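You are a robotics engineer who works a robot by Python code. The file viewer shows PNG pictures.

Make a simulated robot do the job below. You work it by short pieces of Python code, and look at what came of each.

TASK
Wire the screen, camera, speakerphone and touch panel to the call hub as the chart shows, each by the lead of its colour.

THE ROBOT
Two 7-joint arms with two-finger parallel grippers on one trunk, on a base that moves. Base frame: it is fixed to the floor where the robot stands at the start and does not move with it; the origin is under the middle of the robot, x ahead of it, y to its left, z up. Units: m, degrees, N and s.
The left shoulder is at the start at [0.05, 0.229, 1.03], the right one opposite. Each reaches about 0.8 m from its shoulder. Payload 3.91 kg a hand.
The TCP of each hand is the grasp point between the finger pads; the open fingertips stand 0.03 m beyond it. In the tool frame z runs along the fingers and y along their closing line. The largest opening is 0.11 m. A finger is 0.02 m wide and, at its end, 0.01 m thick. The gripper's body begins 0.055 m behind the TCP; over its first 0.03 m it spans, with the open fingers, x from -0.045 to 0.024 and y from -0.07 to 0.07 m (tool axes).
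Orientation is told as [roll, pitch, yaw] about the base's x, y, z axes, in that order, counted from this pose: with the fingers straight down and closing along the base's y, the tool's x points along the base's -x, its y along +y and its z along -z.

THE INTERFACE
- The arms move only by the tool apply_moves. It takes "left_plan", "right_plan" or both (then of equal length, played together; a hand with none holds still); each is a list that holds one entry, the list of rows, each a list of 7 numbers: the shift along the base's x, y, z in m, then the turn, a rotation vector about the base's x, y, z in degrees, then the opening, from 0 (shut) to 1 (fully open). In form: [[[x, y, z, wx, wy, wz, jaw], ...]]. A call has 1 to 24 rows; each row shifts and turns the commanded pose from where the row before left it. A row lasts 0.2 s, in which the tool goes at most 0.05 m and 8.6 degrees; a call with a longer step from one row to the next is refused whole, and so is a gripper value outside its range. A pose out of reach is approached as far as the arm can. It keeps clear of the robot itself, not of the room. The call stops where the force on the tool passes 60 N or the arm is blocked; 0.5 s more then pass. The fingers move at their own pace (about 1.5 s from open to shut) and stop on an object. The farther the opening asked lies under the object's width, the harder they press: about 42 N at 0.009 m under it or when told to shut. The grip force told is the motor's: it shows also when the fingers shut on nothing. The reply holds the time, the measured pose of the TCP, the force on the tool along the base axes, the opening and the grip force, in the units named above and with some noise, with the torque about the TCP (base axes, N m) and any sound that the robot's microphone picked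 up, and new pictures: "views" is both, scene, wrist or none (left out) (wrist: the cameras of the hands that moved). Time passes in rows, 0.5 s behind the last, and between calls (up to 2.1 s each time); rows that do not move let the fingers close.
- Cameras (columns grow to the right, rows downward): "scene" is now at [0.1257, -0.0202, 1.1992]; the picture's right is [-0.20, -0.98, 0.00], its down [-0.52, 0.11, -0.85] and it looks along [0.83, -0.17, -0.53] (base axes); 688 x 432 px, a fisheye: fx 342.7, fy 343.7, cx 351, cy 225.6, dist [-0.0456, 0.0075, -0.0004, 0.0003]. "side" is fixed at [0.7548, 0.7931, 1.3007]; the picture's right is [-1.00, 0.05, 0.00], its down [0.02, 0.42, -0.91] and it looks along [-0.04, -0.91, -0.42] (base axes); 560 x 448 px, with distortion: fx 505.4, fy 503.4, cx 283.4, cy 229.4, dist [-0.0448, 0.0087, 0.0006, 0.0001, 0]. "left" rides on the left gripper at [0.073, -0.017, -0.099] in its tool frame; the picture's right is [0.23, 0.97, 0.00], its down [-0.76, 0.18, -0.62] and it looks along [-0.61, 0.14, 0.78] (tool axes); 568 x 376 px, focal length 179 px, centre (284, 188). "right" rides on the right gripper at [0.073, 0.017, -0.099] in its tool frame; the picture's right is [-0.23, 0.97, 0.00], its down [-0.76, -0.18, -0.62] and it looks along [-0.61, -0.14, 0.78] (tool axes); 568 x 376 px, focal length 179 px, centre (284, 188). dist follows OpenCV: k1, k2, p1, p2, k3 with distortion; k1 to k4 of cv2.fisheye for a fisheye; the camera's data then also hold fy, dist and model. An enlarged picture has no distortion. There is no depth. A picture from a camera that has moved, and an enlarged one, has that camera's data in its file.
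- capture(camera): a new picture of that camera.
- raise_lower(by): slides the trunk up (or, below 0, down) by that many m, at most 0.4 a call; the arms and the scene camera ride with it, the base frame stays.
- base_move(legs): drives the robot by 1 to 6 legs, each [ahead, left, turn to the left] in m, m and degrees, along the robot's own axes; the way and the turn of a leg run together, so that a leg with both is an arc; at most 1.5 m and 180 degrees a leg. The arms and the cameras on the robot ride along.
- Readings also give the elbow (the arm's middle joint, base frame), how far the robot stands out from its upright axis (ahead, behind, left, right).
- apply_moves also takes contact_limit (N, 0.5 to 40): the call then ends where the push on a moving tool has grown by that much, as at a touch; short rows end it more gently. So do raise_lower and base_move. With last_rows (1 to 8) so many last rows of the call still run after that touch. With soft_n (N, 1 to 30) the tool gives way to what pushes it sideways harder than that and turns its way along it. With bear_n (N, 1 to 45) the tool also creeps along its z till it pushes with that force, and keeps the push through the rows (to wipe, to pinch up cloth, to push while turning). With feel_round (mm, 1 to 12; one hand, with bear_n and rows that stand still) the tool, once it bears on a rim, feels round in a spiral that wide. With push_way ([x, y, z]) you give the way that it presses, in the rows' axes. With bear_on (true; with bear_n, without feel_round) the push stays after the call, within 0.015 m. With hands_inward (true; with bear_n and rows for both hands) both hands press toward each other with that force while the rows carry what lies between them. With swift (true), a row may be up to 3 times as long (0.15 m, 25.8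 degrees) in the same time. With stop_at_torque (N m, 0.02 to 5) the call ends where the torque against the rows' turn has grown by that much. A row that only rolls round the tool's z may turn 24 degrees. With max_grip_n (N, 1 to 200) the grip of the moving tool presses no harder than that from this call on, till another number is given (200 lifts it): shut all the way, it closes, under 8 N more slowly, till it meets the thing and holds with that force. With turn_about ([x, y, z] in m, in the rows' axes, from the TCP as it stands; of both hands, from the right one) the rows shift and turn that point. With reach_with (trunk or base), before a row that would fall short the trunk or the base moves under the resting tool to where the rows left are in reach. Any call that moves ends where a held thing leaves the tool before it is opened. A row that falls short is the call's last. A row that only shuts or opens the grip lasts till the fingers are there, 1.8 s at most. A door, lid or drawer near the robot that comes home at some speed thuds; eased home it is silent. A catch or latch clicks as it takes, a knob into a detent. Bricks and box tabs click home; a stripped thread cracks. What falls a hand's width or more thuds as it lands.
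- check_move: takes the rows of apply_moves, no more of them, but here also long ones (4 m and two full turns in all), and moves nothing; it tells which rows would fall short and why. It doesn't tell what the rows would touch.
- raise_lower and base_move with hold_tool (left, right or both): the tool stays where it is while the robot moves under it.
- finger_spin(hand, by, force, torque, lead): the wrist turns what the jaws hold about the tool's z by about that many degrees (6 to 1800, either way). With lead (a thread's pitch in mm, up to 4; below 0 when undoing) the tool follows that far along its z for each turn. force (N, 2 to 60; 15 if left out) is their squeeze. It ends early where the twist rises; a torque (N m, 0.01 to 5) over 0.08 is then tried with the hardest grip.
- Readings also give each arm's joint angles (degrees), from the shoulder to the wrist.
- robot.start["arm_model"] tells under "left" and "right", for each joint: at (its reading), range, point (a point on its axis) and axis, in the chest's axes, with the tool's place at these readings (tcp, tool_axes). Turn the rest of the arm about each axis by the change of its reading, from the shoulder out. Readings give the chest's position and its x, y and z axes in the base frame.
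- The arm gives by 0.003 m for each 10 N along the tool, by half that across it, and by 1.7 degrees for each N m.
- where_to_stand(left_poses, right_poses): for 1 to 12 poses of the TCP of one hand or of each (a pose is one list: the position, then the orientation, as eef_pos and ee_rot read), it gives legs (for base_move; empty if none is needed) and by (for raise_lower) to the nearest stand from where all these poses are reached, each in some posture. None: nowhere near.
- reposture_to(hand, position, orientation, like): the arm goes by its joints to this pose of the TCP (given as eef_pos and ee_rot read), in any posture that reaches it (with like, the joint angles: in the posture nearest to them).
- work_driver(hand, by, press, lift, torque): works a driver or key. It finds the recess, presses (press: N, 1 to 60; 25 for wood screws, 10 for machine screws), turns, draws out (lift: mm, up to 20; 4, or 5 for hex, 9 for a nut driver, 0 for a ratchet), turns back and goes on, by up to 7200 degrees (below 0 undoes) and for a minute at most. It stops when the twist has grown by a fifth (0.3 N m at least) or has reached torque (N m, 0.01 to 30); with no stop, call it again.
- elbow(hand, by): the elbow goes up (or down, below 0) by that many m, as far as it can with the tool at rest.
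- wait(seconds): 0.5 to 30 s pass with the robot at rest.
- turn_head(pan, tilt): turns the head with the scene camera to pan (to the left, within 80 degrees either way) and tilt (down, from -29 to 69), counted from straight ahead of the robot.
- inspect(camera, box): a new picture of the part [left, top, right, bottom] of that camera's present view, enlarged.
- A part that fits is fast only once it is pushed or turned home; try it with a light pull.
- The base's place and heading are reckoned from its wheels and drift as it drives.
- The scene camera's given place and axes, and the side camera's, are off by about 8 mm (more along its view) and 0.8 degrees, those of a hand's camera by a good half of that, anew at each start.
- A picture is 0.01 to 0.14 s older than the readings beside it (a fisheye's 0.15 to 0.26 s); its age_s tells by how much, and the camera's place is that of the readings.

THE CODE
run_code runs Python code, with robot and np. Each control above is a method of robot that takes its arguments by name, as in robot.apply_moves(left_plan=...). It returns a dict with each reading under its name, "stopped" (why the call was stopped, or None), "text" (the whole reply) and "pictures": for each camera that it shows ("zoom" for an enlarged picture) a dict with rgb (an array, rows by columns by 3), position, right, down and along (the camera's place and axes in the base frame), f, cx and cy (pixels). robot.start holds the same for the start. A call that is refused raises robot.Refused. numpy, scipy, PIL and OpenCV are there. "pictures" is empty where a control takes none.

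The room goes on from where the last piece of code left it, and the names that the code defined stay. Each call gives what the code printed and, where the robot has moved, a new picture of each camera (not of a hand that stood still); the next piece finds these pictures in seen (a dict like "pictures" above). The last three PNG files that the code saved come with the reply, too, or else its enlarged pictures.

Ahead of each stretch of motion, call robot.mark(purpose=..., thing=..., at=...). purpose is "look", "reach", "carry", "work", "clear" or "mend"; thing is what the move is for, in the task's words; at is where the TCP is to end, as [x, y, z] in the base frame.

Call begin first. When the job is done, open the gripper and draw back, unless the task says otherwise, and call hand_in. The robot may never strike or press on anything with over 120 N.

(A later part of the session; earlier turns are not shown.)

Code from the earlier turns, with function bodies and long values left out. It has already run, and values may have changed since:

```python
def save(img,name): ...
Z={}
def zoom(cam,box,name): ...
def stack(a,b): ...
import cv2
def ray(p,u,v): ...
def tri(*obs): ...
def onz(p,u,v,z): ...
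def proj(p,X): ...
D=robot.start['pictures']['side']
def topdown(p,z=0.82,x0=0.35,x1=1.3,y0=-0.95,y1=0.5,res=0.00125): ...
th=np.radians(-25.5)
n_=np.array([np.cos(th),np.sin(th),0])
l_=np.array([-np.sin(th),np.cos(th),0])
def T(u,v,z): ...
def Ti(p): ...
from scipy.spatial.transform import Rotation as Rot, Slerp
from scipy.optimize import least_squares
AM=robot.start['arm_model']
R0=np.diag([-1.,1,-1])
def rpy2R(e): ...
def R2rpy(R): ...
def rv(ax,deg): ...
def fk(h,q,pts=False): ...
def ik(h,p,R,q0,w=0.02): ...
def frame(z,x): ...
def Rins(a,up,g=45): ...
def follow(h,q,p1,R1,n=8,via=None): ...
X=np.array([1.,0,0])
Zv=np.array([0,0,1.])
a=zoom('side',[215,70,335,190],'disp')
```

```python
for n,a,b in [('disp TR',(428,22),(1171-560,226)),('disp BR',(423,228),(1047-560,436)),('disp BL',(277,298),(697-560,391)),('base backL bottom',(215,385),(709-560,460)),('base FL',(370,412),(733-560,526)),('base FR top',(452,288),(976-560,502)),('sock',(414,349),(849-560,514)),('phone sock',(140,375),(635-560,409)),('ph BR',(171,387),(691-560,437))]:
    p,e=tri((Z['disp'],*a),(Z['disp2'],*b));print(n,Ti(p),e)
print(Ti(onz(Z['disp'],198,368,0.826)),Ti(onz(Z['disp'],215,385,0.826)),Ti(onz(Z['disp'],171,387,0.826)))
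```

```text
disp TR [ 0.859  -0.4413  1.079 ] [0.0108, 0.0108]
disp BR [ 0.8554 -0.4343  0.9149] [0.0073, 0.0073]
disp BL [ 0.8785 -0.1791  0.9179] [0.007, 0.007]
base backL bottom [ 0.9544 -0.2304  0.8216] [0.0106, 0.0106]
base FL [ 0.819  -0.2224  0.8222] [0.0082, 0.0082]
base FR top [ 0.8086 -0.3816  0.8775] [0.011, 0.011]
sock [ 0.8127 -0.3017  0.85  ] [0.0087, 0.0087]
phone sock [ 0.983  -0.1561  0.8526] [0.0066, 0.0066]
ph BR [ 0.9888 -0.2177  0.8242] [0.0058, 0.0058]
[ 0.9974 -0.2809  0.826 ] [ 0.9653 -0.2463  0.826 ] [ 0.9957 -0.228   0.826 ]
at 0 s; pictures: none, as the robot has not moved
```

```python
p=Z['body']
for n,uv in [('knee disc',(460,375)),('knee far top',(432,315)),('knee front',(411,340)),('link top',(500,284)),('link top2',(559,240)),('link bottom',(559,325))]:
    o,d=ray(p,*uv);print(n,[ (o+d*(y-o[1])/d[1]).round(3) for y in (0.06,0,-0.05)])
# table edge
for p,uv in [(Z['hw'],(0,481)),(Z['hw'],(688,595)),(Z['hr'],(0,546)),(Z['hy'],(0,562)),(Z['hy'],(688,648))]:
    print(Ti(onz(p,*uv,0.821)))
print(Ti(onz(Z['body'],290,24,0.821)),Ti(onz(Z['body'],0,418,0.821)))
```

```text
knee disc [array([0.271, 0.06 , 0.575]), array([0.232, 0.   , 0.516]), array([ 0.199, -0.05 ,  0.466])]
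knee far top [array([0.328, 0.06 , 0.678]), array([0.293, 0.   , 0.627]), array([ 0.263, -0.05 ,  0.585])]
knee front [array([0.348, 0.06 , 0.638]), array([0.315, 0.   , 0.584]), array([ 0.287, -0.05 ,  0.539])]
link top [array([0.249, 0.06 , 0.724]), array([0.207, 0.   , 0.677]), array([ 0.173, -0.05 ,  0.637])]
link top2 [array([0.189, 0.06 , 0.788]), array([0.142, 0.   , 0.746]), array([ 0.104, -0.05 ,  0.711])]
link bottom [array([0.155, 0.06 , 0.655]), array([ 0.106, -0.   ,  0.602]), array([ 0.065, -0.05 ,  0.558])]
[0.5915 0.6137 0.821 ]
[0.5862 0.3293 0.821 ]
[0.5862 0.2969 0.821 ]
[0.5828 0.0265 0.821 ]
[ 0.5892 -0.1197  0.821 ]
[ 0.6047 -0.5048  0.821 ] [0.6095 0.6653 0.821 ]
at 0 s; pictures: none, as the robot has not moved
```

```python
def show(r,keys=None):
    print('\n'.join(l for l in r['text'].split('\n') if keys is None or any(k in l for k in keys)))
robot.mark(purpose='reach',thing='screen',at=list(T(0.87,-0.31,1.09)))
r=robot.raise_lower(by=0.1)
r=robot.base_move(legs=[[0.3845,0.0993,-25.5]])
show(r)
```

```text
t: 4.3
left_eef_pos: [0.7808, -0.0983, 1.1587]
left_ee_rot: [0.0, 0.0, -24.8]
left_force: [-1.3, -0.6, -0.6]
left_moment: [0.02, -0.02, 0.0]
left_width: 0.11
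left_grasp_force: 0.0
left_joint angles: [113.1, 23.0, -79.1, 91.6, -67.1, 108.3, -105.5]
left_elbow: [0.8105, 0.1826, 1.245]
right_eef_pos: [0.6063, -0.3326, 1.1818]
right_ee_rot: [0.0, -0.1, -25.0]
right_force: [-0.9, 0.6, -0.5]
right_moment: [-0.01, -0.01, 0.0]
right_width: 0.1102
right_grasp_force: 0.1
right_joint angles: [118.9, 51.4, -78.0, 108.8, -59.2, 115.2, -113.5]
right_elbow: [0.3967, -0.4941, 1.2331]
trunk travel left (down, up): [-0.35, 0.153]
robot x, y, heading: [0.3808, 0.0172, -24.9]
stands out: [0.456, 0.295, 0.396, 0.525]
chest position: [0.3803, 0.0169, 1.1292]
chest axes: [[0.9063, -0.4227, 0.0006], [0.4227, 0.9063, 0.0002], [-0.0006, 0.0001, 1.0]]
head pan, tilt: [-11.8, 32.0]
at 4 s; pictures: scene, right, left, side
```

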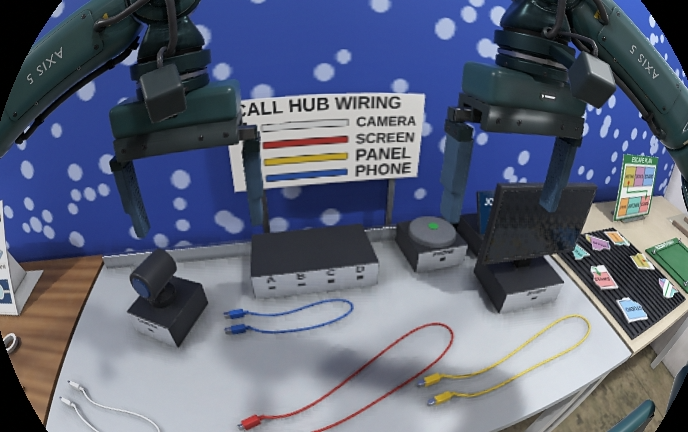

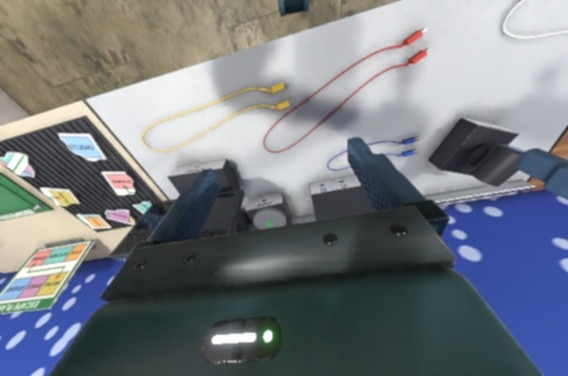

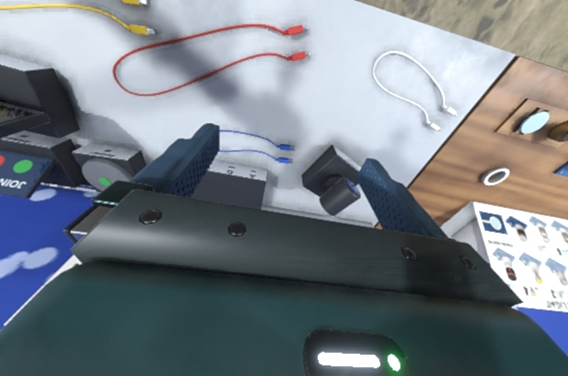

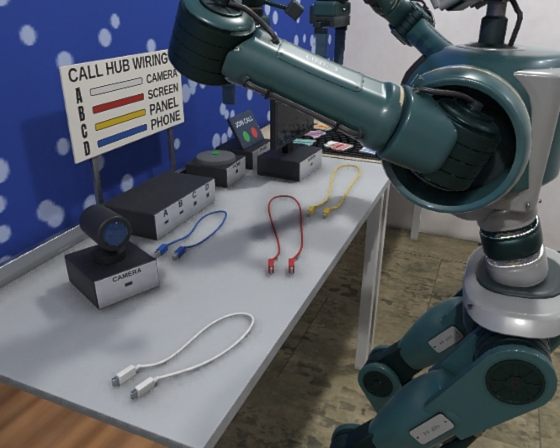

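```python
for n,b in dict(s1=[455,170,615,330],s2=[390,205,500,285],s3=[240,225,390,310],s4=[205,295,265,345],s5=[530,200,680,370],s6=[410,360,470,415]).items(): zoom('scene',b,n)
save(stack('s1','s2'),'a.png');save(stack('s3','s4'),'b.png');save(stack('s5','s6'),'c.png')
```

```text
at 4 s; pictures: a.png, b.png, c.png
```

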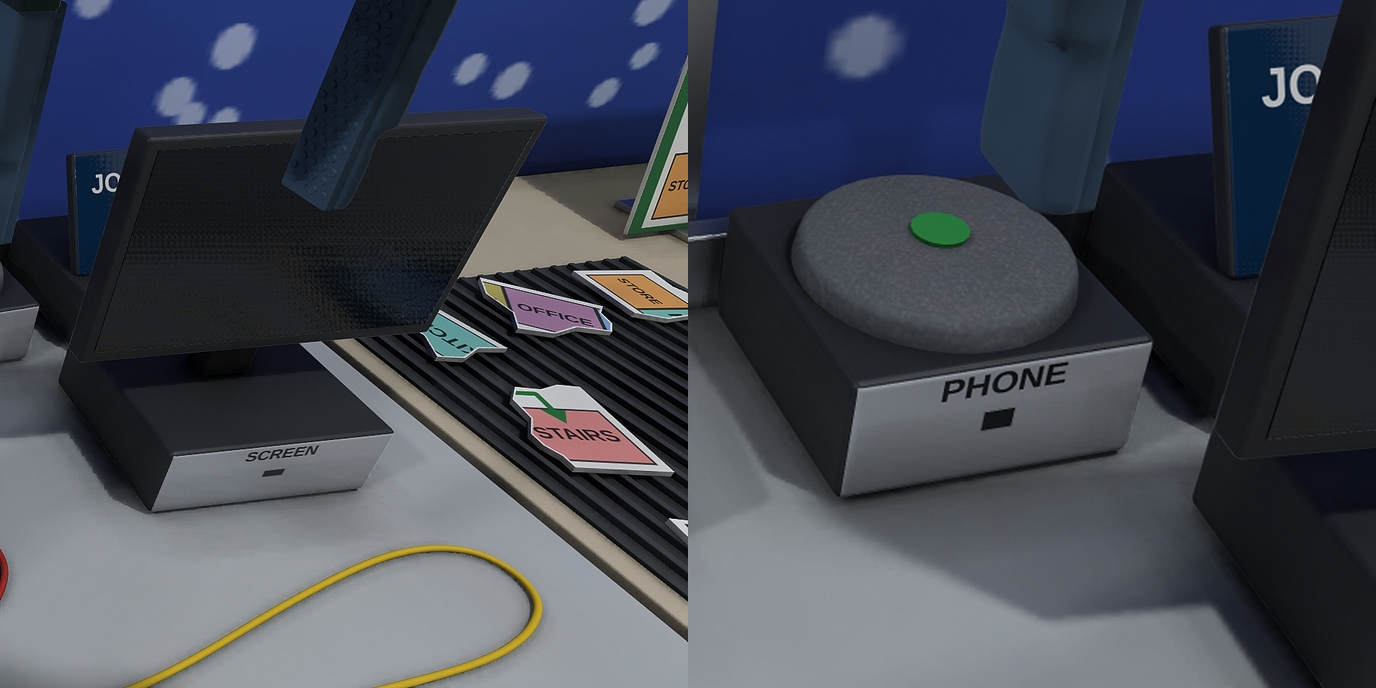

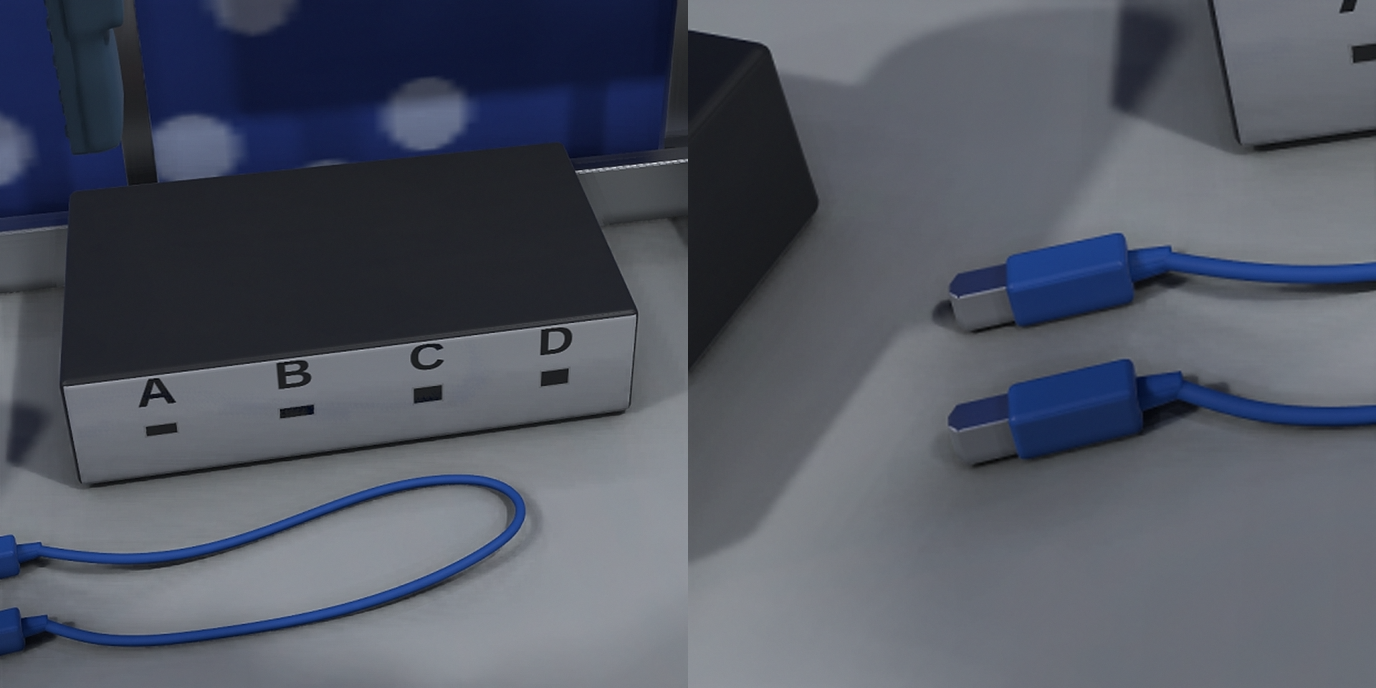

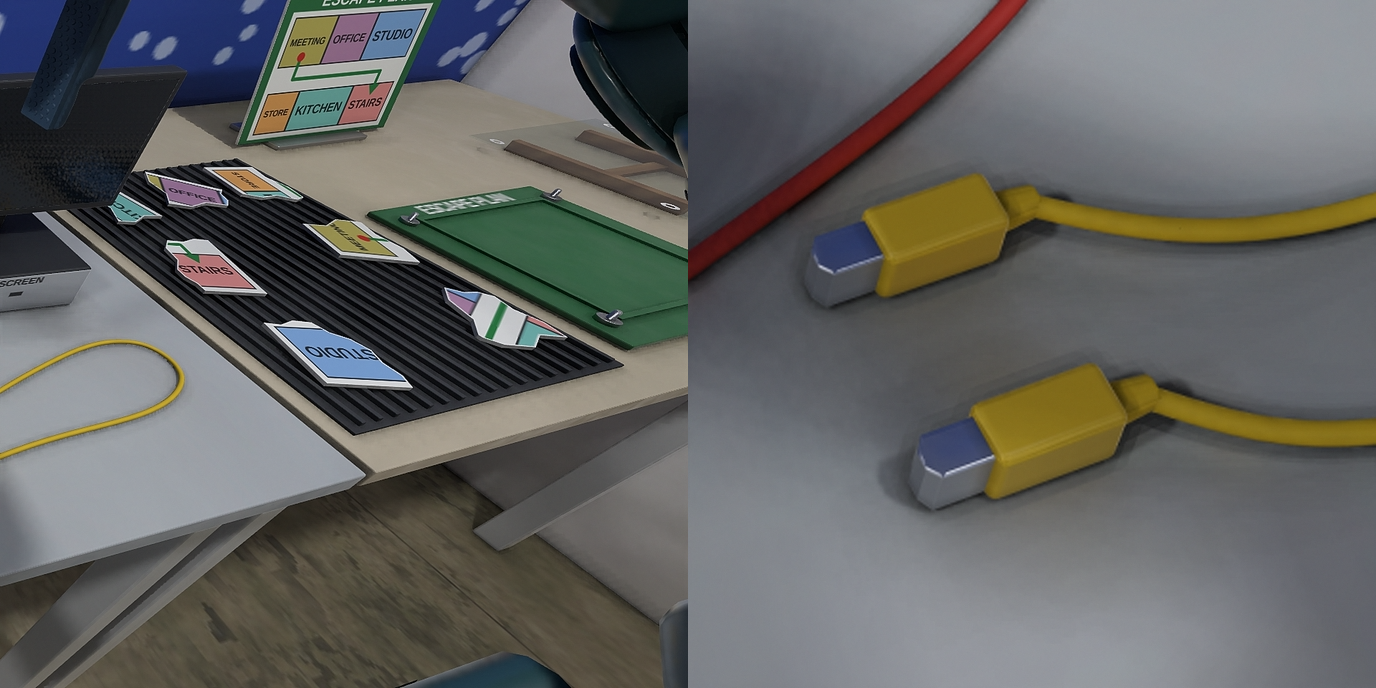

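```python
for n,b in dict(l1=[215,130,310,193],l2=[0,95,150,195],l3=[250,10,345,73],l4=[100,0,195,63]).items(): zoom('left',b,n)
for n,b in dict(r1=[345,125,440,188],r2=[160,145,300,238],r3=[235,65,330,128],r4=[370,15,465,78]).items(): zoom('right',b,n)
def grid(names):
    ims=[Z[n]['rgb'] for n in names];h=max(i.shape[0] for i in ims);w=max(i.shape[1] for i in ims)
    o=np.zeros((h*((len(ims)+1)//2),w*2,3),np.uint8)
    for k,i in enumerate(ims): o[(k//2)*h:(k//2)*h+i.shape[0],(k%2)*w:(k%2)*w+i.shape[1]]=i
    print('cell',w,h);return o
save(grid(['l1','l2','l3','l4']),'a.png');save(grid(['r1','r2','r3','r4']),'b.png')
```

```text
cell 568 376
cell 568 376
at 4 s; pictures: a.png, b.png
```

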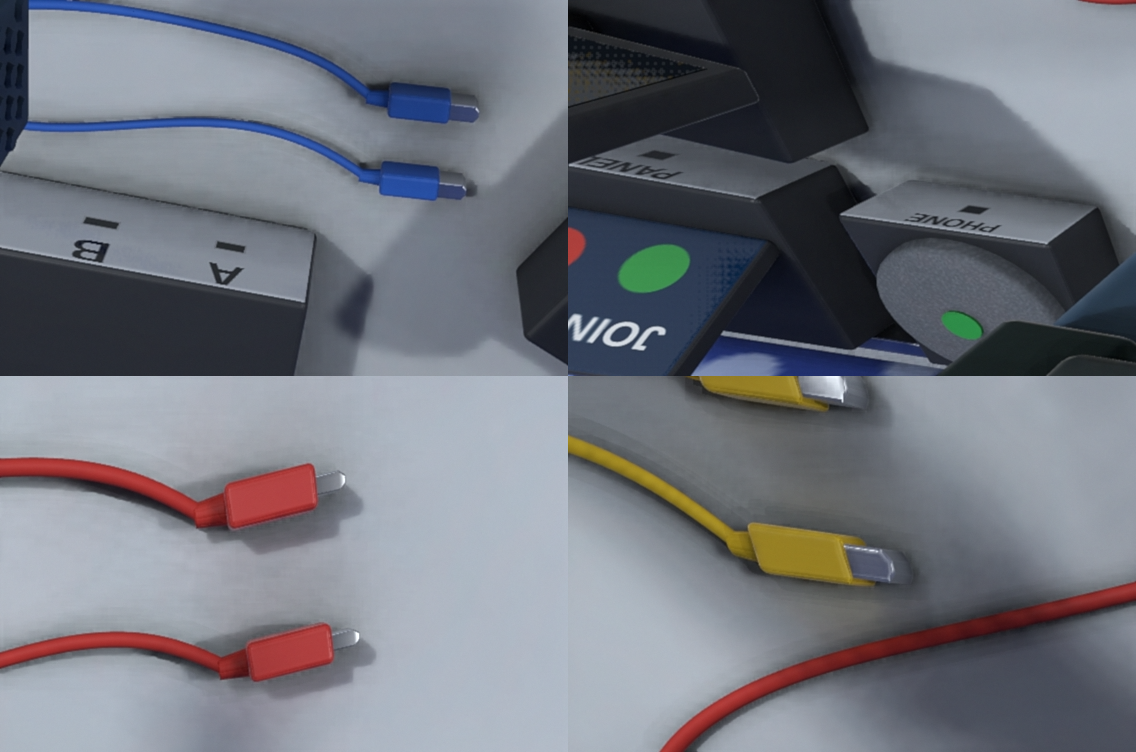

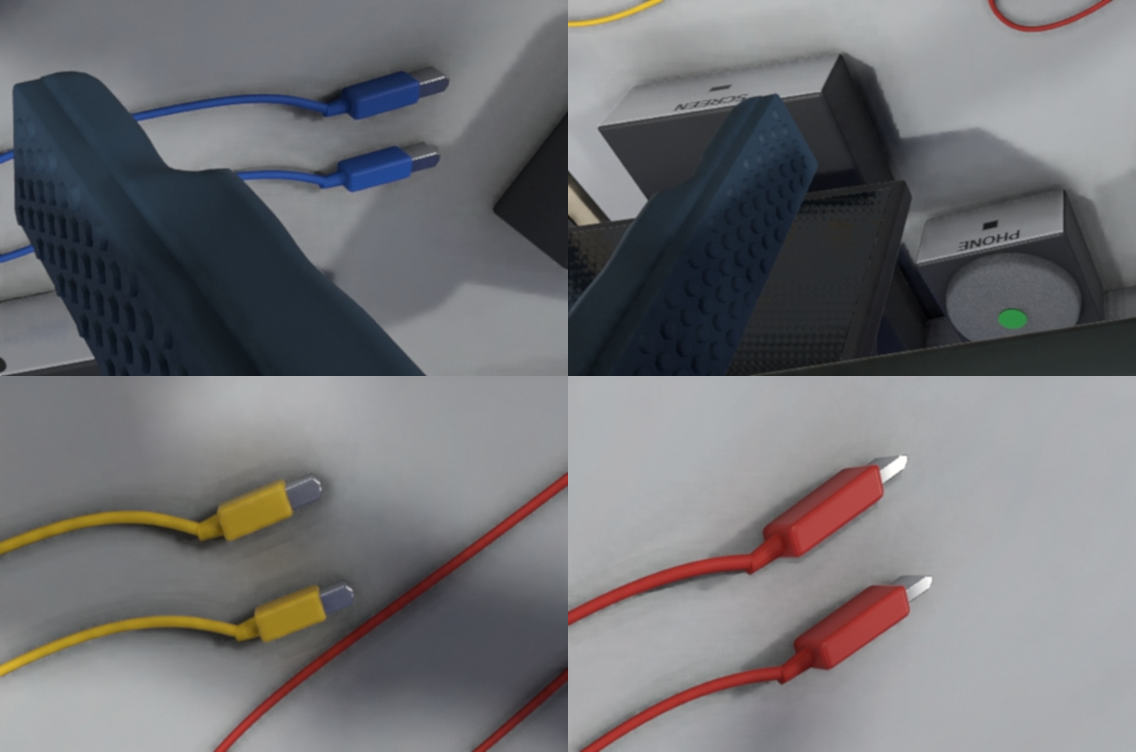

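```python
for n,b in dict(f1=[115,195,170,250],f2=[235,185,290,240],f3=[425,180,480,235],f4=[520,170,575,225]).items(): zoom('scene',b,n)
for n,b in dict(lf1=[160,110,255,173],lf2=[330,145,425,208]).items(): zoom('left',b,n)
for n,b in dict(rf1=[160,155,255,218],rf2=[315,125,410,188]).items(): zoom('right',b,n)
st=robot.capture(camera='scene'); print(st.keys())
ST0=r
def overlay(name,pts,gain=1.0):
    im=np.clip(Z[name]['rgb'].astype(float)*gain,0,255).astype(np.uint8).copy()
    for P in pts:
        u,v=proj(Z[name],P)
        if abs(u)<3000 and abs(v)<3000: cv2.circle(im,(int(round(u)),int(round(v))),2,(255,0,0),-1)
    return im
def pose(r,h): return np.array(r[h+'_eef_pos']),rpy2R(r[h+'_ee_rot'])
def tipcorners(r,h):
    p,R=pose(r,h);w=r[h+'_width']/2
    return [p+R@np.array([x,s*(w+t),0.03]) for s in(-1,1) for t in (0,0.01) for x in(-.01,.01)]
for n in ['f1','f2','f3','f4','lf1','lf2','rf1','rf2']:
    h='left' if n in('f1','f2','lf1','lf2') else 'right'
    Z[n+'o']=dict(rgb=overlay(n,tipcorners(ST0,h),1.5))
save(grid(['f1o','f2o']),'a.png');save(grid(['f3o','f4o']),'b.png');save(grid(['lf1o','lf2o','rf1o','rf2o']),'c.png')
```

```text
dict_keys(['stopped', 'text', 'taken', 'pictures'])
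cell 688 688
cell 688 688
cell 568 376
at 4 s; pictures: a.png, b.png, c.png
```

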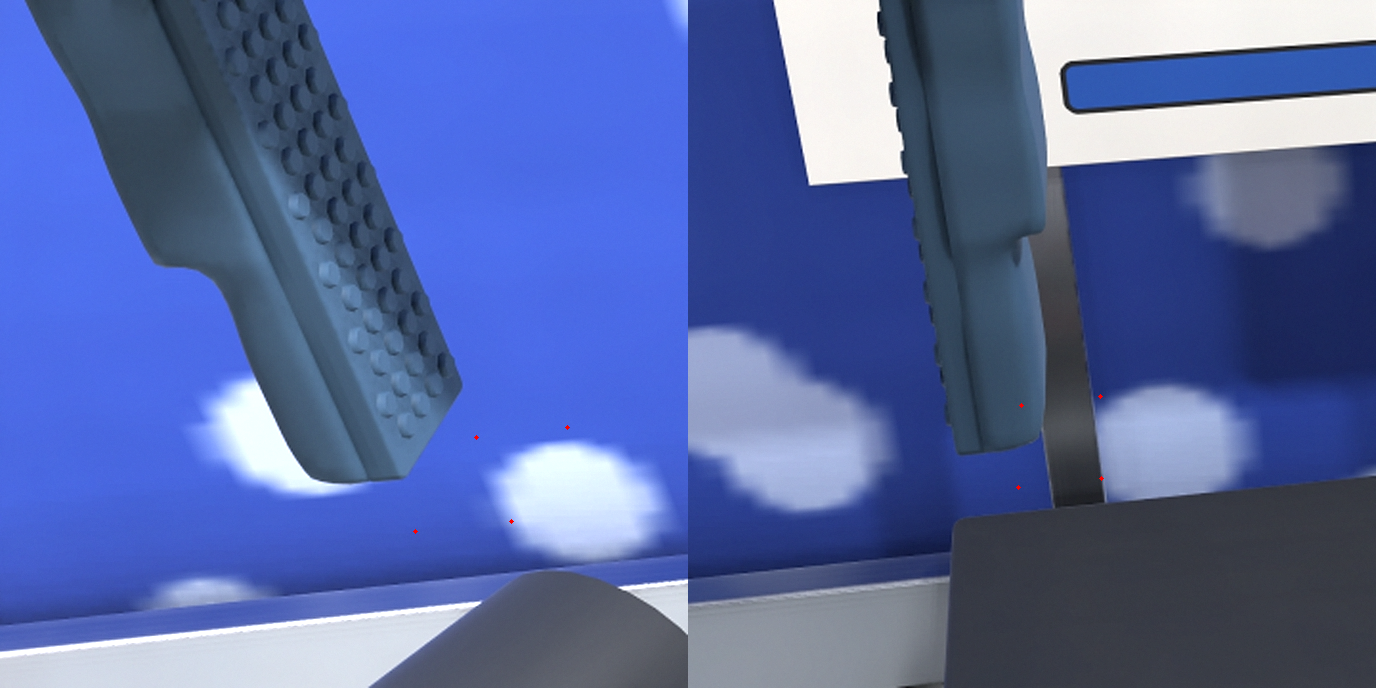

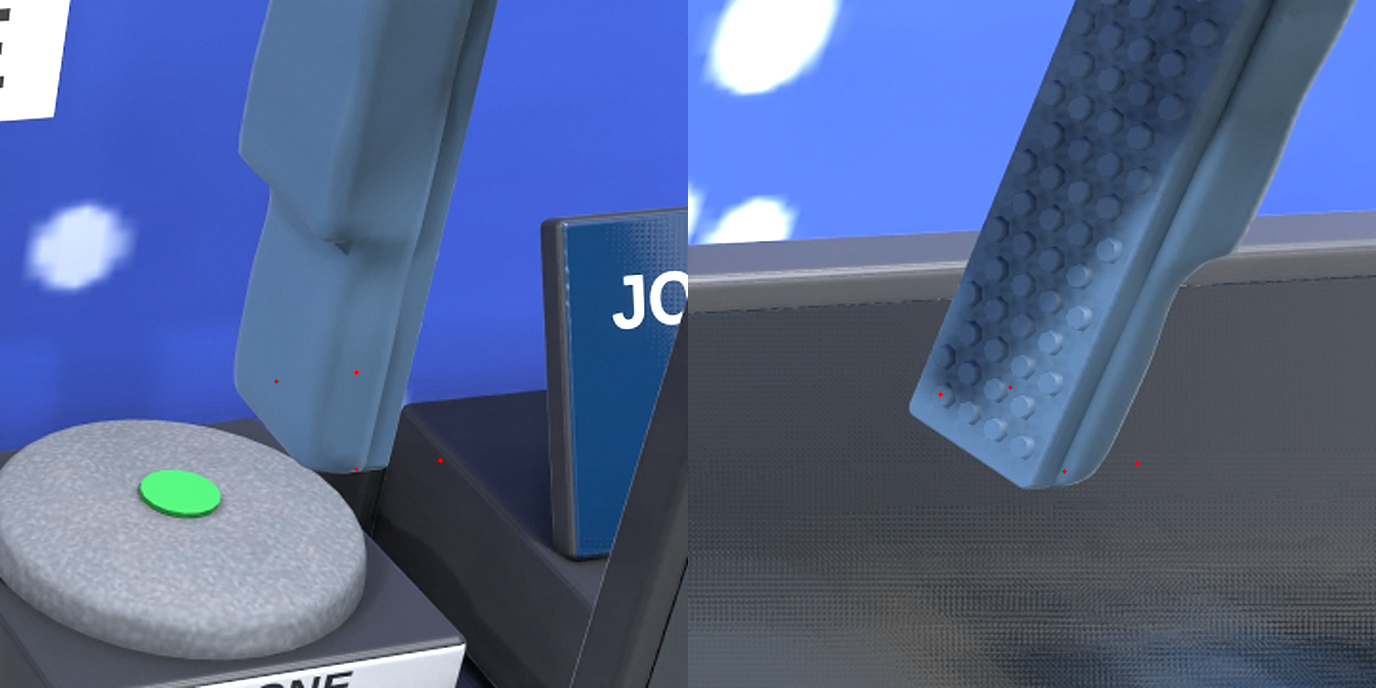

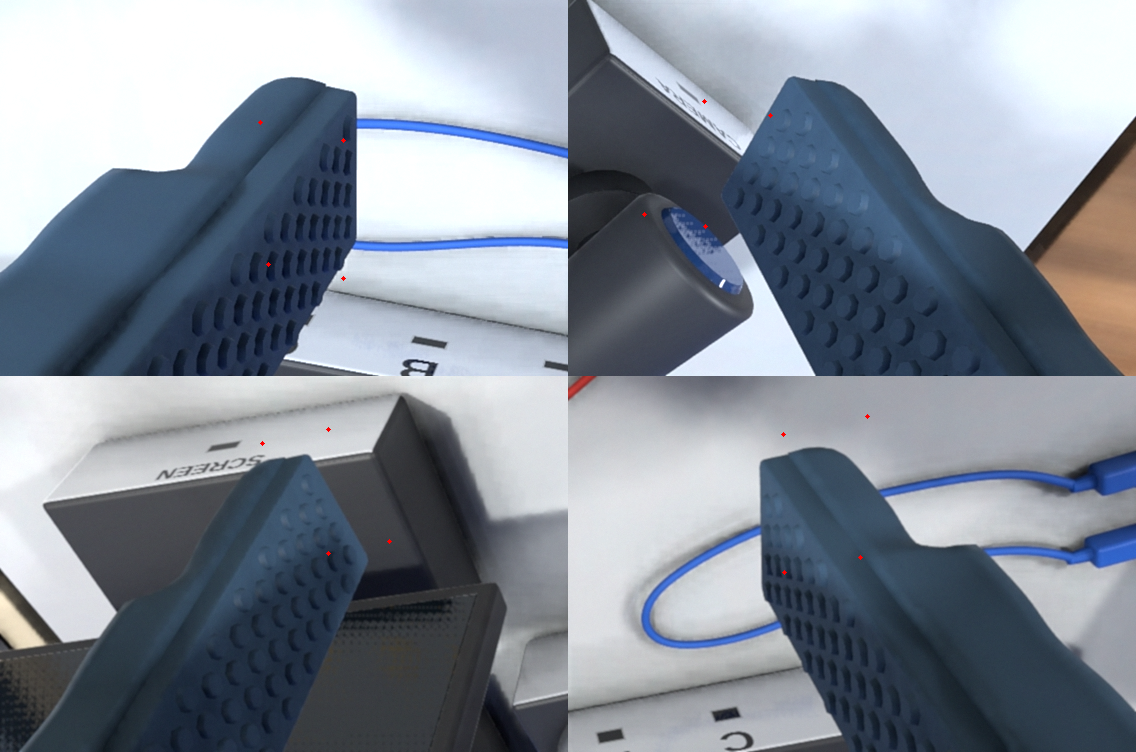

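```python
def blob(name,u,v,rad=28):
    g=cv2.GaussianBlur(cv2.cvtColor(Z[name]['rgb'],cv2.COLOR_RGB2GRAY),(3,3),0).astype(float)
    u0,v0=int(u),int(v);a=max(v0-rad,0);b=max(u0-rad,0);w=g[a:v0+rad,b:u0+rad]
    thr=(g[v0,u0]+np.percentile(w,70))/2
    n,lab=cv2.connectedComponents((w<thr).astype(np.uint8))
    k=lab[v0-a,u0-b];ys,xs=np.nonzero(lab==k)
    c=(xs.mean()+b,ys.mean()+a)
    return c if np.hypot(c[0]-u,c[1]-v)<3 else (u,v)
CAM={}
for n in Z:
    if 'position' not in Z[n]: continue
    if n in('sw','sr','sb','sy','sh','sc','ss','sp','ss2','body','hands','disp'): CAM[n]=('side',1)
    elif n in('hw','hr','hb','hy','hc','hs','rh','disp2'): CAM[n]=('scene',0)
    elif n[0] in 'sf': CAM[n]=('scene',1)
    elif n[0]=='l': CAM[n]=('left',1)
    else: CAM[n]=('right',1)
LM={'A':[('sh',152,326),('hb',250,335),('s3',161.5,429.5),('l1',230,247),('lf1',429,343)][:4],
'B':[('sh',256,258),('hb',346,346),('s3',296.5,411),('l1',101,223),('lf1',429,343)],
'C':[('sh',350,196),('hb',443,357),('s3',428,394),('rf2',157,338)],
'D':[('sh',438,138),('hb',543,368),('s3',554.5,377),('rf2',42,360)],
'phone':[('sp',255,248),('hs',111,359),('s2',310,418.5),('l2',405,210),('r2',423,225)],
'screen':[('ss2',411,231),('hs',345,473),('s1',273,473),('r2',152,88),('rf1',224,70)],
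'cam':[('sc',272,199),('hc',231,492),('lf2',122,93)]}
for k in LM: LM[k]=[(n,)+tuple(blob(n,u,v)) for n,u,v in LM[k]]
LM.update({'bf':[('sb',228,153),('hb',152,386),('s4',482,260),('l1',362,174),('r1',322,181)],
'bn':[('sb',364,176),('hb',140,414),('s4',492,385),('l1',370,97),('r1',327,110)],
'yf':[('hy',337,284),('s6',348,205),('l4',163,165),('r3',238,257)],
'yn':[('hy',364,374),('s6',467,397),('r3',200,156)],
'rf':[('hr',349,322),('l3',221,291),('r4',214,297)],
'rn':[('hr',367,400),('l3',197,139),('r4',182,188)],
'btn':[('sp',85,102),('hs',110,288),('s2',252,229),('l2',394,324),('r2',444,318)],
'dTR':[('disp',428,22),('disp2',611,226),('s1',547,116)],
'dBR':[('disp',423,228),('disp2',487,436),('s1',428,332)],
'dBL':[('disp',277,298),('disp2',137,391),('s1',77,363)],
'dTL':[('disp',277,71),('s1',148,141),('r2',336,183)][:2],
'sFL':[('disp',370,412),('disp2',173,526),('s1',153,511),('r2',272,55)],
'sFRt':[('disp',452,288),('disp2',416,502),('s1',392,434),('r2',31,127)],
'sFLt':[('ss2',317,223),('s1',173,456),('r2',251,91)],
'hTL':[('sh',68,278),('hb',193,282),('s3',63,386),('l1',305,303)],
'hTR':[('sh',483,28),('hb',615,324),('s3',636,315)],
'pTL':[('sp',174,227),('hs',47,327),('s2',169,390),('l2',478,244),('r2',493,233)],
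'pTR':[('sp',322,131),('s2',463,343),('l2',272,215),('r2',350,260)],
'nTL':[('sp',381,96),('l2',187,199)]})
# finger corners: (image, hand, sx, sy, u, v, pose R, pose p, width)
FO=[]
def addf(n,r,h,sx,sy,u,v): FO.append((n,sx,sy,u,v,*pose(r,h),r[h+'_width']))
for a in [('f1','left',1,1,404,478),('f1','left',-1,1,463,386),('f2','left',1,-1,269,455),('f3','right',1,1,387,467),('f4','right',1,-1,340,490),('f4','right',-1,-1,220,411),
 ('lf1','left',1,-1,357,91),('lf1','left',-1,-1,357,243),('lf2','left',1,1,222,75),('lf2','left',-1,1,153,194),('rf1','right',1,-1,307,78),('rf1','right',-1,-1,368,188),('rf2','right',1,1,192,84),('rf2','right',-1,1,195,222)]:
    addf(a[0],ST0,*a[1:])
CN=['scene','side','left','right']
def corr(p,e,base=None):
    Rc=np.c_[p['right'],p['down'],p['along']];U,_,Vt=np.linalg.svd(Rc);Rc=U@Vt
    R=Rc@Rot.from_rotvec(e[3:]).as_matrix();o=p['position']+Rc@e[:3]
    if base is not None:
        B=rv(Zv,np.degrees(base[2])+1e-12);R=B@R;o=B@o+np.array([base[0],base[1],0])
    q=dict(p);q.update(position=o,right=R[:,0],down=R[:,1],along=R[:,2]);return q
def BA(verbose=True):
    global E,LP,FG,B0
    keys=list(LM);x0=np.r_[np.zeros(24+3+3),np.concatenate([tri(*[(Z[n],u,v) for n,u,v in LM[k]])[0] for k in keys])]
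    def f(x,pr=False):
        E={c:x[6*i:6*i+6] for i,c in enumerate(CN)};P={n:corr(Z[n],E[c],x[24:27] if s==0 else None) for n,(c,s) in CAM.items()}
        res=[]
        for i,k in enumerate(keys):
            Xp=x[30+3*i:33+3*i];sg=1.0 if k in('A','B','C','D','phone','screen','cam','btn','panel') else 2.5
            for n,u,v in LM[k]:
                d=proj(P[n],Xp)-(u,v);dist=np.linalg.norm(Xp-P[n]['position'])
                res+=list(d/np.hypot(sg,0.0004*P[n]['f']/dist))
                if pr and np.abs(d).max()>3.5: print(k,n,d.round(1))
        for n,sx,sy,u,v,p,R,w in FO:
            Xp=p+R@np.array([sx*(0.01+x[27]),sy*(w/2+x[28]),0.03+x[29]]);d=proj(P[n],Xp)-(u,v);dist=np.linalg.norm(Xp-P[n]['position'])
            res+=list(d/np.hypot(2.5,(0.0007 if CAM[n][0] in('scene','side') else 0.0003)*P[n]['f']/dist))
            if pr: print('finger',n,d.round(1))
        for c in CN:
            s=(0.007,0.009) if c in('scene','side') else (0.003,0.005)
            if c=='side': s=(0.01,0.012)
            res+=list(E[c][:3]/s[0])+list(E[c][3:]/s[1])
        res+=list(x[24:27]/[0.01,0.01,0.015])+list(x[27:30]/[0.0005,0.001,0.0007])
        return np.array(res)
    s=least_squares(f,x0,x_scale=1e-3,loss='soft_l1');x=s.x
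    E={c:x[6*i:6*i+6] for i,c in enumerate(CN)};LP={k:x[30+3*i:33+3*i] for i,k in enumerate(keys)};FG=x[27:30];B0=x[24:27]
    if verbose:
        f(x,True);print('cost',s.cost,len(s.fun))
        for c in CN: print(c,(E[c][:3]*1000).round(1),np.degrees(E[c][3:]).round(2))
        print(B0,FG)
        for k in keys: print(k,LP[k],Ti(LP[k]))
BA()
```

```text
yn r3 [-3.5 -2.5]
dBR disp [-0.9 -5.8]
sFRt disp [0.2 3.7]
finger f1 [-2.8  3. ]
finger f1 [-0.9 -1.4]
finger f2 [0.8 3.9]
finger f3 [-0.1 -0.9]
finger f4 [ 2.8 -1.2]
finger f4 [ 1.2 -3.7]
finger lf1 [0.8 0.7]
finger lf1 [0.6 0.2]
finger lf2 [-1.2 -1.7]
finger lf2 [-2.7  0.8]
finger rf1 [-0.2  0.3]
finger rf1 [ 0.4 -1.5]
finger rf2 [1.  2.4]
finger rf2 [ 0.3 -1.4]
cost 27.948948593905357 254
scene [ 2.2 -4.4  4.7] [-1.11  0.8  -1.06]
side [ 3.4 15.3 -0.7] [-0.18 -0.32 -0.53]
left [-5.2  2.3  9.5] [-0.14 -0.41 -0.11]
right [ 3.5 -2.7 -2.2] [ 0.14 -0.19 -0.1 ]
[-0.0099  0.0016  0.0006] [-0.      0.001  -0.0001]
A [ 0.9709 -0.2373  0.8275] [0.9785 0.2038 0.8275]
B [ 0.9456 -0.2924  0.8276] [0.9794 0.1432 0.8276]
C [ 0.9204 -0.3473  0.8277] [0.9803 0.0828 0.8277]
D [ 0.8953 -0.4024  0.8278] [0.9813 0.0222 0.8278]
phone [ 0.8304 -0.5913  0.8284] [ 1.004  -0.1762  0.8284]
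screen [ 0.6089 -0.6562  0.828 ] [ 0.8321 -0.3301  0.828 ]
cam [0.9919 0.0294 0.8268] [0.8826 0.4535 0.8268]
bf [ 0.9577 -0.1718  0.8034] [0.9384 0.2572 0.8034]
bn [ 0.9199 -0.1587  0.8031] [0.8986 0.2528 0.8031]
yf [ 0.6282 -0.3771  0.803 ] [ 0.7293 -0.0699  0.803 ]
yn [ 0.5892 -0.3641  0.8034] [ 0.6886 -0.0749  0.8034]
rf [ 0.7377 -0.0931  0.8051] [0.7059 0.2335 0.8051]
rn [ 0.6978 -0.0928  0.805 ] [0.6698 0.2166 0.805 ]
btn [ 0.8913 -0.6152  0.8764] [ 1.0693 -0.1716  0.8764]
dTR [ 0.5927 -0.7984  1.0684] [ 0.8787 -0.4655  1.0684]
dBR [ 0.5914 -0.8001  0.898 ] [ 0.8782 -0.4676  0.898 ]
dBL [ 0.7226 -0.563   0.8976] [ 0.8945 -0.1971  0.8976]
dTL [ 0.7227 -0.5652  1.0647] [ 0.8956 -0.199   1.0647]
sFL [ 0.6498 -0.5848  0.7985] [ 0.8382 -0.2481  0.7985]
sFRt [ 0.5709 -0.7297  0.8554] [ 0.8295 -0.4128  0.8554]
sFLt [ 0.6498 -0.583   0.854 ] [ 0.8375 -0.2464  0.854 ]
hTL [ 0.9879 -0.2029  0.8589] [0.9791 0.2422 0.8589]
hTR [ 0.8802 -0.4373  0.8591] [ 0.9827 -0.0157  0.8591]
pTL [ 0.8546 -0.5315  0.8555] [ 1.0001 -0.1118  0.8555]
pTR [ 0.8072 -0.6484  0.8552] [ 1.0077 -0.2377  0.8552]
nTL [ 0.786  -0.6898  0.8565] [ 1.0064 -0.2842  0.8565]
at 4 s; pictures: none, as the robot has not moved
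```

```python
def C(n):
    c,s=CAM[n];return corr(Z[n],E[c],B0 if s==0 else None)
def zoom(cam,box,name):
    r=robot.inspect(camera=cam,box=[int(round(b)) for b in box]); Z[name]=r['pictures']['zoom']; CAM[name]=(cam,1); return Z[name]
zt=0.7965
print('corner',Ti(onz(C('s5'),365,478,zt)),'edge',Ti(onz(C('s5'),50,213,zt)),Ti(onz(C('s5'),0,563,zt)))
print('mat',[Ti(onz(C('s5'),*uv,zt)) for uv in [(352,432),(625,366),(240,160),(70,213)]])
print('yellow',[Ti(onz(C('s1'),*uv,zt+.002)) for uv in [(130,686),(300,595),(430,547),(520,575),(540,610),(480,660),(380,686)]])
print('panel sock',Ti(onz(C('l2'),88,155,0.828)))
print('panel back TL',Ti(onz(C('sp'),85,62,0.8558)),'TR',Ti(onz(C('ss'),256,92,0.8558)))
print('screen back L',Ti(onz(C('disp'),215,385,0.7985)),Ti(onz(C('s1'),59,384,0.7985)),Ti(onz(C('l2'),298,131,0.7985)))
print('disp back TL',Ti(onz(C('s1'),135,128,1.066)),Ti(onz(C('disp'),262,68,1.066)),Ti(onz(C('disp'),277,71,1.066)))
print('tablet',Ti(tri((C('disp'),103,183),(C('s1'),67,154))[0]),Ti(tri((C('disp'),163,295),(C('s2'),548,277))[0]))
print('wall',Ti(onz(C('s3'),0,292,zt)),Ti(onz(C('s3'),660,219,zt)))
def topT(p,z,u0=0.55,u1=1.25,v0=-0.75,v1=0.75,res=0.00125):
    us=np.arange(u1,u0,-res);vs=np.arange(v1,v0,-res)
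    U,V=np.meshgrid(us,vs,indexing='ij');P=U[...,None]*n_+V[...,None]*l_+np.array([0,0,z])-p['position']
    zz=P@p['along'];x=P@p['right']/zz;y=P@p['down']/zz
    if p.get('model')=='fisheye':
        r=np.hypot(x,y);t=np.arctan(r);k=p['dist'];td=t*(1+k[0]*t**2+k[1]*t**4+k[2]*t**6+k[3]*t**8);x=x*td/r;y=y*td/r
    elif 'dist' in p:
        k=p['dist'];r2=x*x+y*y;s=1+k[0]*r2+k[1]*r2*r2;x=x*s;y=y*s
    u=p['cx']+p['f']*x;v=p['cy']+p.get('fy',p['f'])*y;u[zz<0]=-1
    im=np.ascontiguousarray(cv2.remap(p['rgb'],u.astype(np.float32),v.astype(np.float32),cv2.INTER_CUBIC))
    for gx in np.arange(np.ceil(u0*10)/10,u1,0.1):
        r=int((u1-gx)/res);cv2.line(im,(0,r),(im.shape[1],r),(0,200,0),1);cv2.putText(im,'%.1f'%gx,(2,r-2),0,0.5,(255,255,0),1)
    for gy in np.arange(np.ceil(v0*10)/10,v1,0.1):
        c=int((v1-gy)/res);cv2.line(im,(c,0),(c,im.shape[0]),(0,200,0),1);cv2.putText(im,'%.1f'%gy,(c+2,14),0,0.5,(255,255,0),1)
    return im
def cap(c): return corr(robot.capture(camera=c)['pictures'][c],E[c])
save(np.vstack([topT(cap('scene'),zt),topT(cap('right'),zt)]),'a.png')
```

```text
corner [ 0.6074 -0.518   0.7965] edge [ 0.9841 -0.5214  0.7965] [ 0.6108 -0.1513  0.7965]
mat [array([ 0.6435, -0.5584,  0.7965]), array([ 0.6467, -0.946 ,  0.7965]), array([ 1.0517, -0.945 ,  0.7965]), array([ 0.9791, -0.5503,  0.7965])]
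yellow [array([ 0.7217, -0.1572,  0.7985]), array([ 0.7579, -0.3026,  0.7985]), array([ 0.7751, -0.4198,  0.7985]), array([ 0.7445, -0.4605,  0.7985]), array([ 0.7197, -0.4483,  0.7985]), array([ 0.6973, -0.3783,  0.7985]), array([ 0.6942, -0.3039,  0.7985])]
panel sock [ 1.0096 -0.3678  0.828 ]
panel back TL [ 1.1344 -0.2806  0.8558] TR [ 1.008  -0.4126  0.8558]
screen back L [ 0.9795 -0.2595  0.7985] [ 0.974  -0.2522  0.7985] [ 0.9773 -0.255   0.7985]
disp back TL [ 0.91   -0.1993  1.066 ] [ 0.9085 -0.2007  1.066 ] [ 0.8934 -0.1935  1.066 ]
tablet [ 1.0937 -0.2887  0.9482] [ 1.0438 -0.2953  0.857 ]
wall [1.1328 0.2911 0.7965] [ 1.1383 -0.0774  0.7965]
at 4 s; pictures: a.png
```

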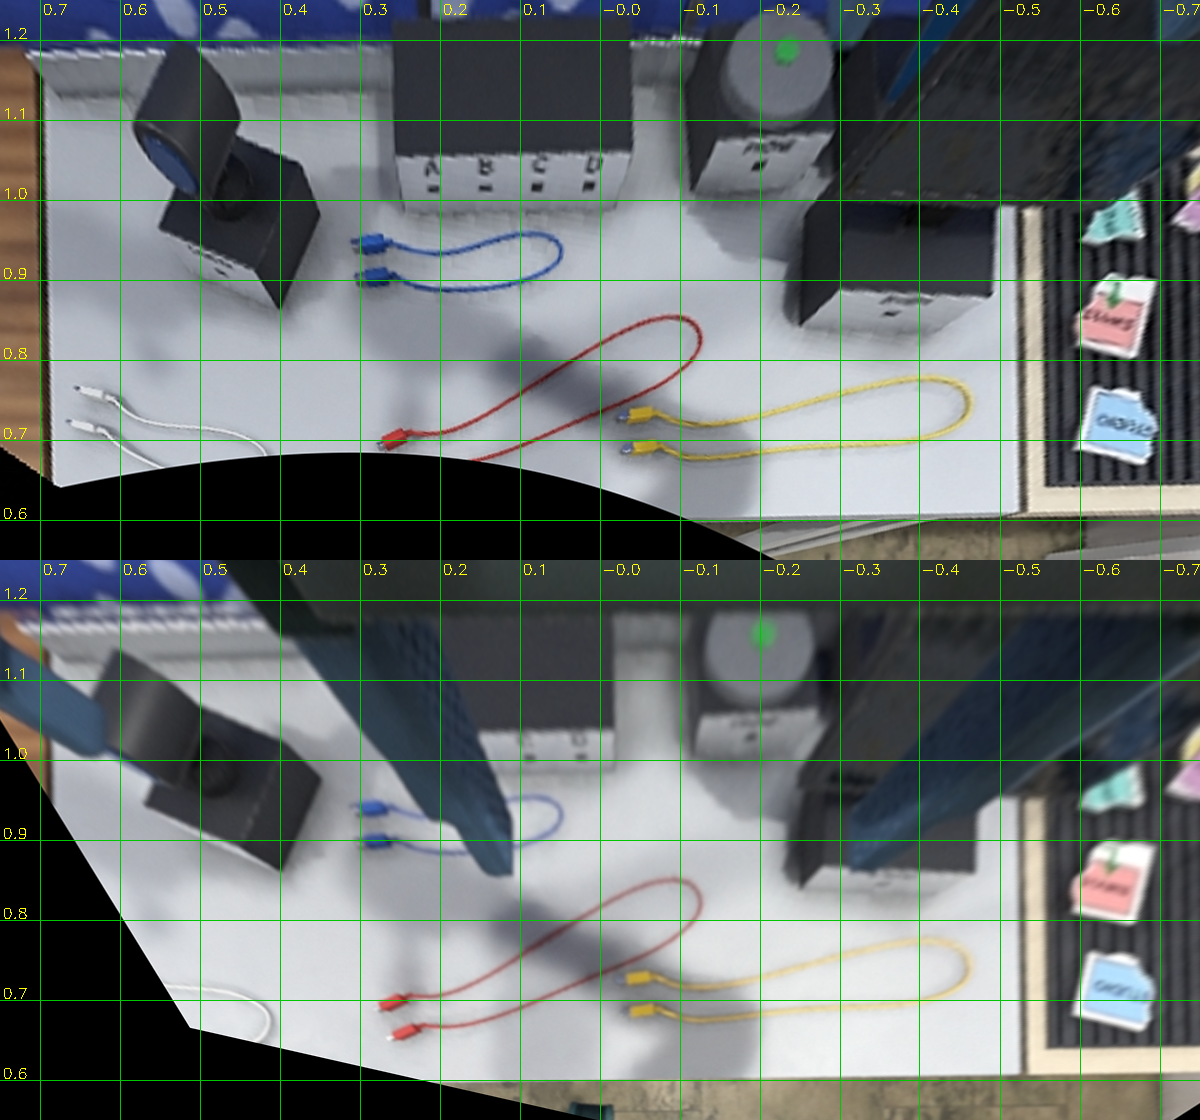

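```python
def plugpts(D):
    # plug frame: x=axis (0 at housing front), y=wide, z=thin
    L,W,Tk,tl,tw,tt=D
    def box(x0,x1,w,t): return np.array([[x,y,z] for x in(x0,x1) for y in(-w/2,w/2) for z in(-t/2,t/2)])
    return box(-L,0,W,Tk),box(0,tl,tw,tt)
BE=[(0,1),(0,2),(1,3),(2,3),(4,5),(4,6),(5,7),(6,7),(0,4),(1,5),(2,6),(3,7)]
def drawplug(name,p,R,D,im=None,col=(255,0,255),gain=1.0,cam=None):
    c=C(name) if cam is None else cam
    if im is None: im=np.clip(c['rgb'].astype(float)*gain,0,255).astype(np.uint8).copy()
    for B in plugpts(D):
        uv=np.array([proj(c,p+R@b) for b in B])
        for i,j in BE: cv2.line(im,tuple((uv[i]*16).astype(int)),tuple((uv[j]*16).astype(int)),col,1,cv2.LINE_AA,4)
    return im
def edgeR(hd):
    a=rv(Zv,hd)@X;return np.c_[a,Zv,np.cross(a,Zv)]
c=C('s6')
for nm,pts in [('far',[(177,212),(198,262),(294,174),(320,222),(126,250)]),('near',[(284,406),(311,459),(405,362),(438,414),(228,455)])]:
    P=np.array([onz(c,*q,0.8105) for q in pts]);print(nm,[Ti(p) for p in P],np.linalg.norm(P[0]-P[2]),np.linalg.norm(P[1]-P[3]),np.linalg.norm(P[0]-P[1]))
c=C('r3')
P=np.array([onz(c,*q,0.8105) for q in [(255,238),(264,266),(317,209),(326,239),(354,218)]]);print([Ti(p) for p in P])
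DY=(0.030,0.0145,0.012,0.014,0.0117,0.008)
p=T(0.7340,-0.0310,0.8035);R=edgeR(-25.5+83)
for n in['s6','r3','l4','hy']: Z['o'+n]=dict(rgb=drawplug(n,p,R,DY))
save(grid(['os6','ohy']),'a.png');save(grid(['or3','ol4']),'b.png')
```

```text
far [array([ 0.7299, -0.032 ,  0.8105]), array([ 0.7194, -0.032 ,  0.8105]), array([ 0.7331, -0.0587,  0.8105]), array([ 0.7226, -0.0595,  0.8105]), array([ 0.7244, -0.0189,  0.8105])] 0.026937894166652564 0.02765561850969885 0.010511857090794207
near [array([ 0.6901, -0.0369,  0.8105]), array([ 0.6801, -0.0377,  0.8105]), array([ 0.6935, -0.0633,  0.8105]), array([ 0.6833, -0.0649,  0.8105]), array([ 0.6837, -0.0228,  0.8105])] 0.026648435254055695 0.027386386977739312 0.009995475327006446
[array([ 0.7225, -0.0591,  0.8105]), array([ 0.7339, -0.0581,  0.8105]), array([ 0.7174, -0.0321,  0.8105]), array([ 0.7293, -0.0308,  0.8105]), array([ 0.724 , -0.0181,  0.8105])]
cell 688 688
cell 568 376
at 4 s; pictures: a.png, b.png
```

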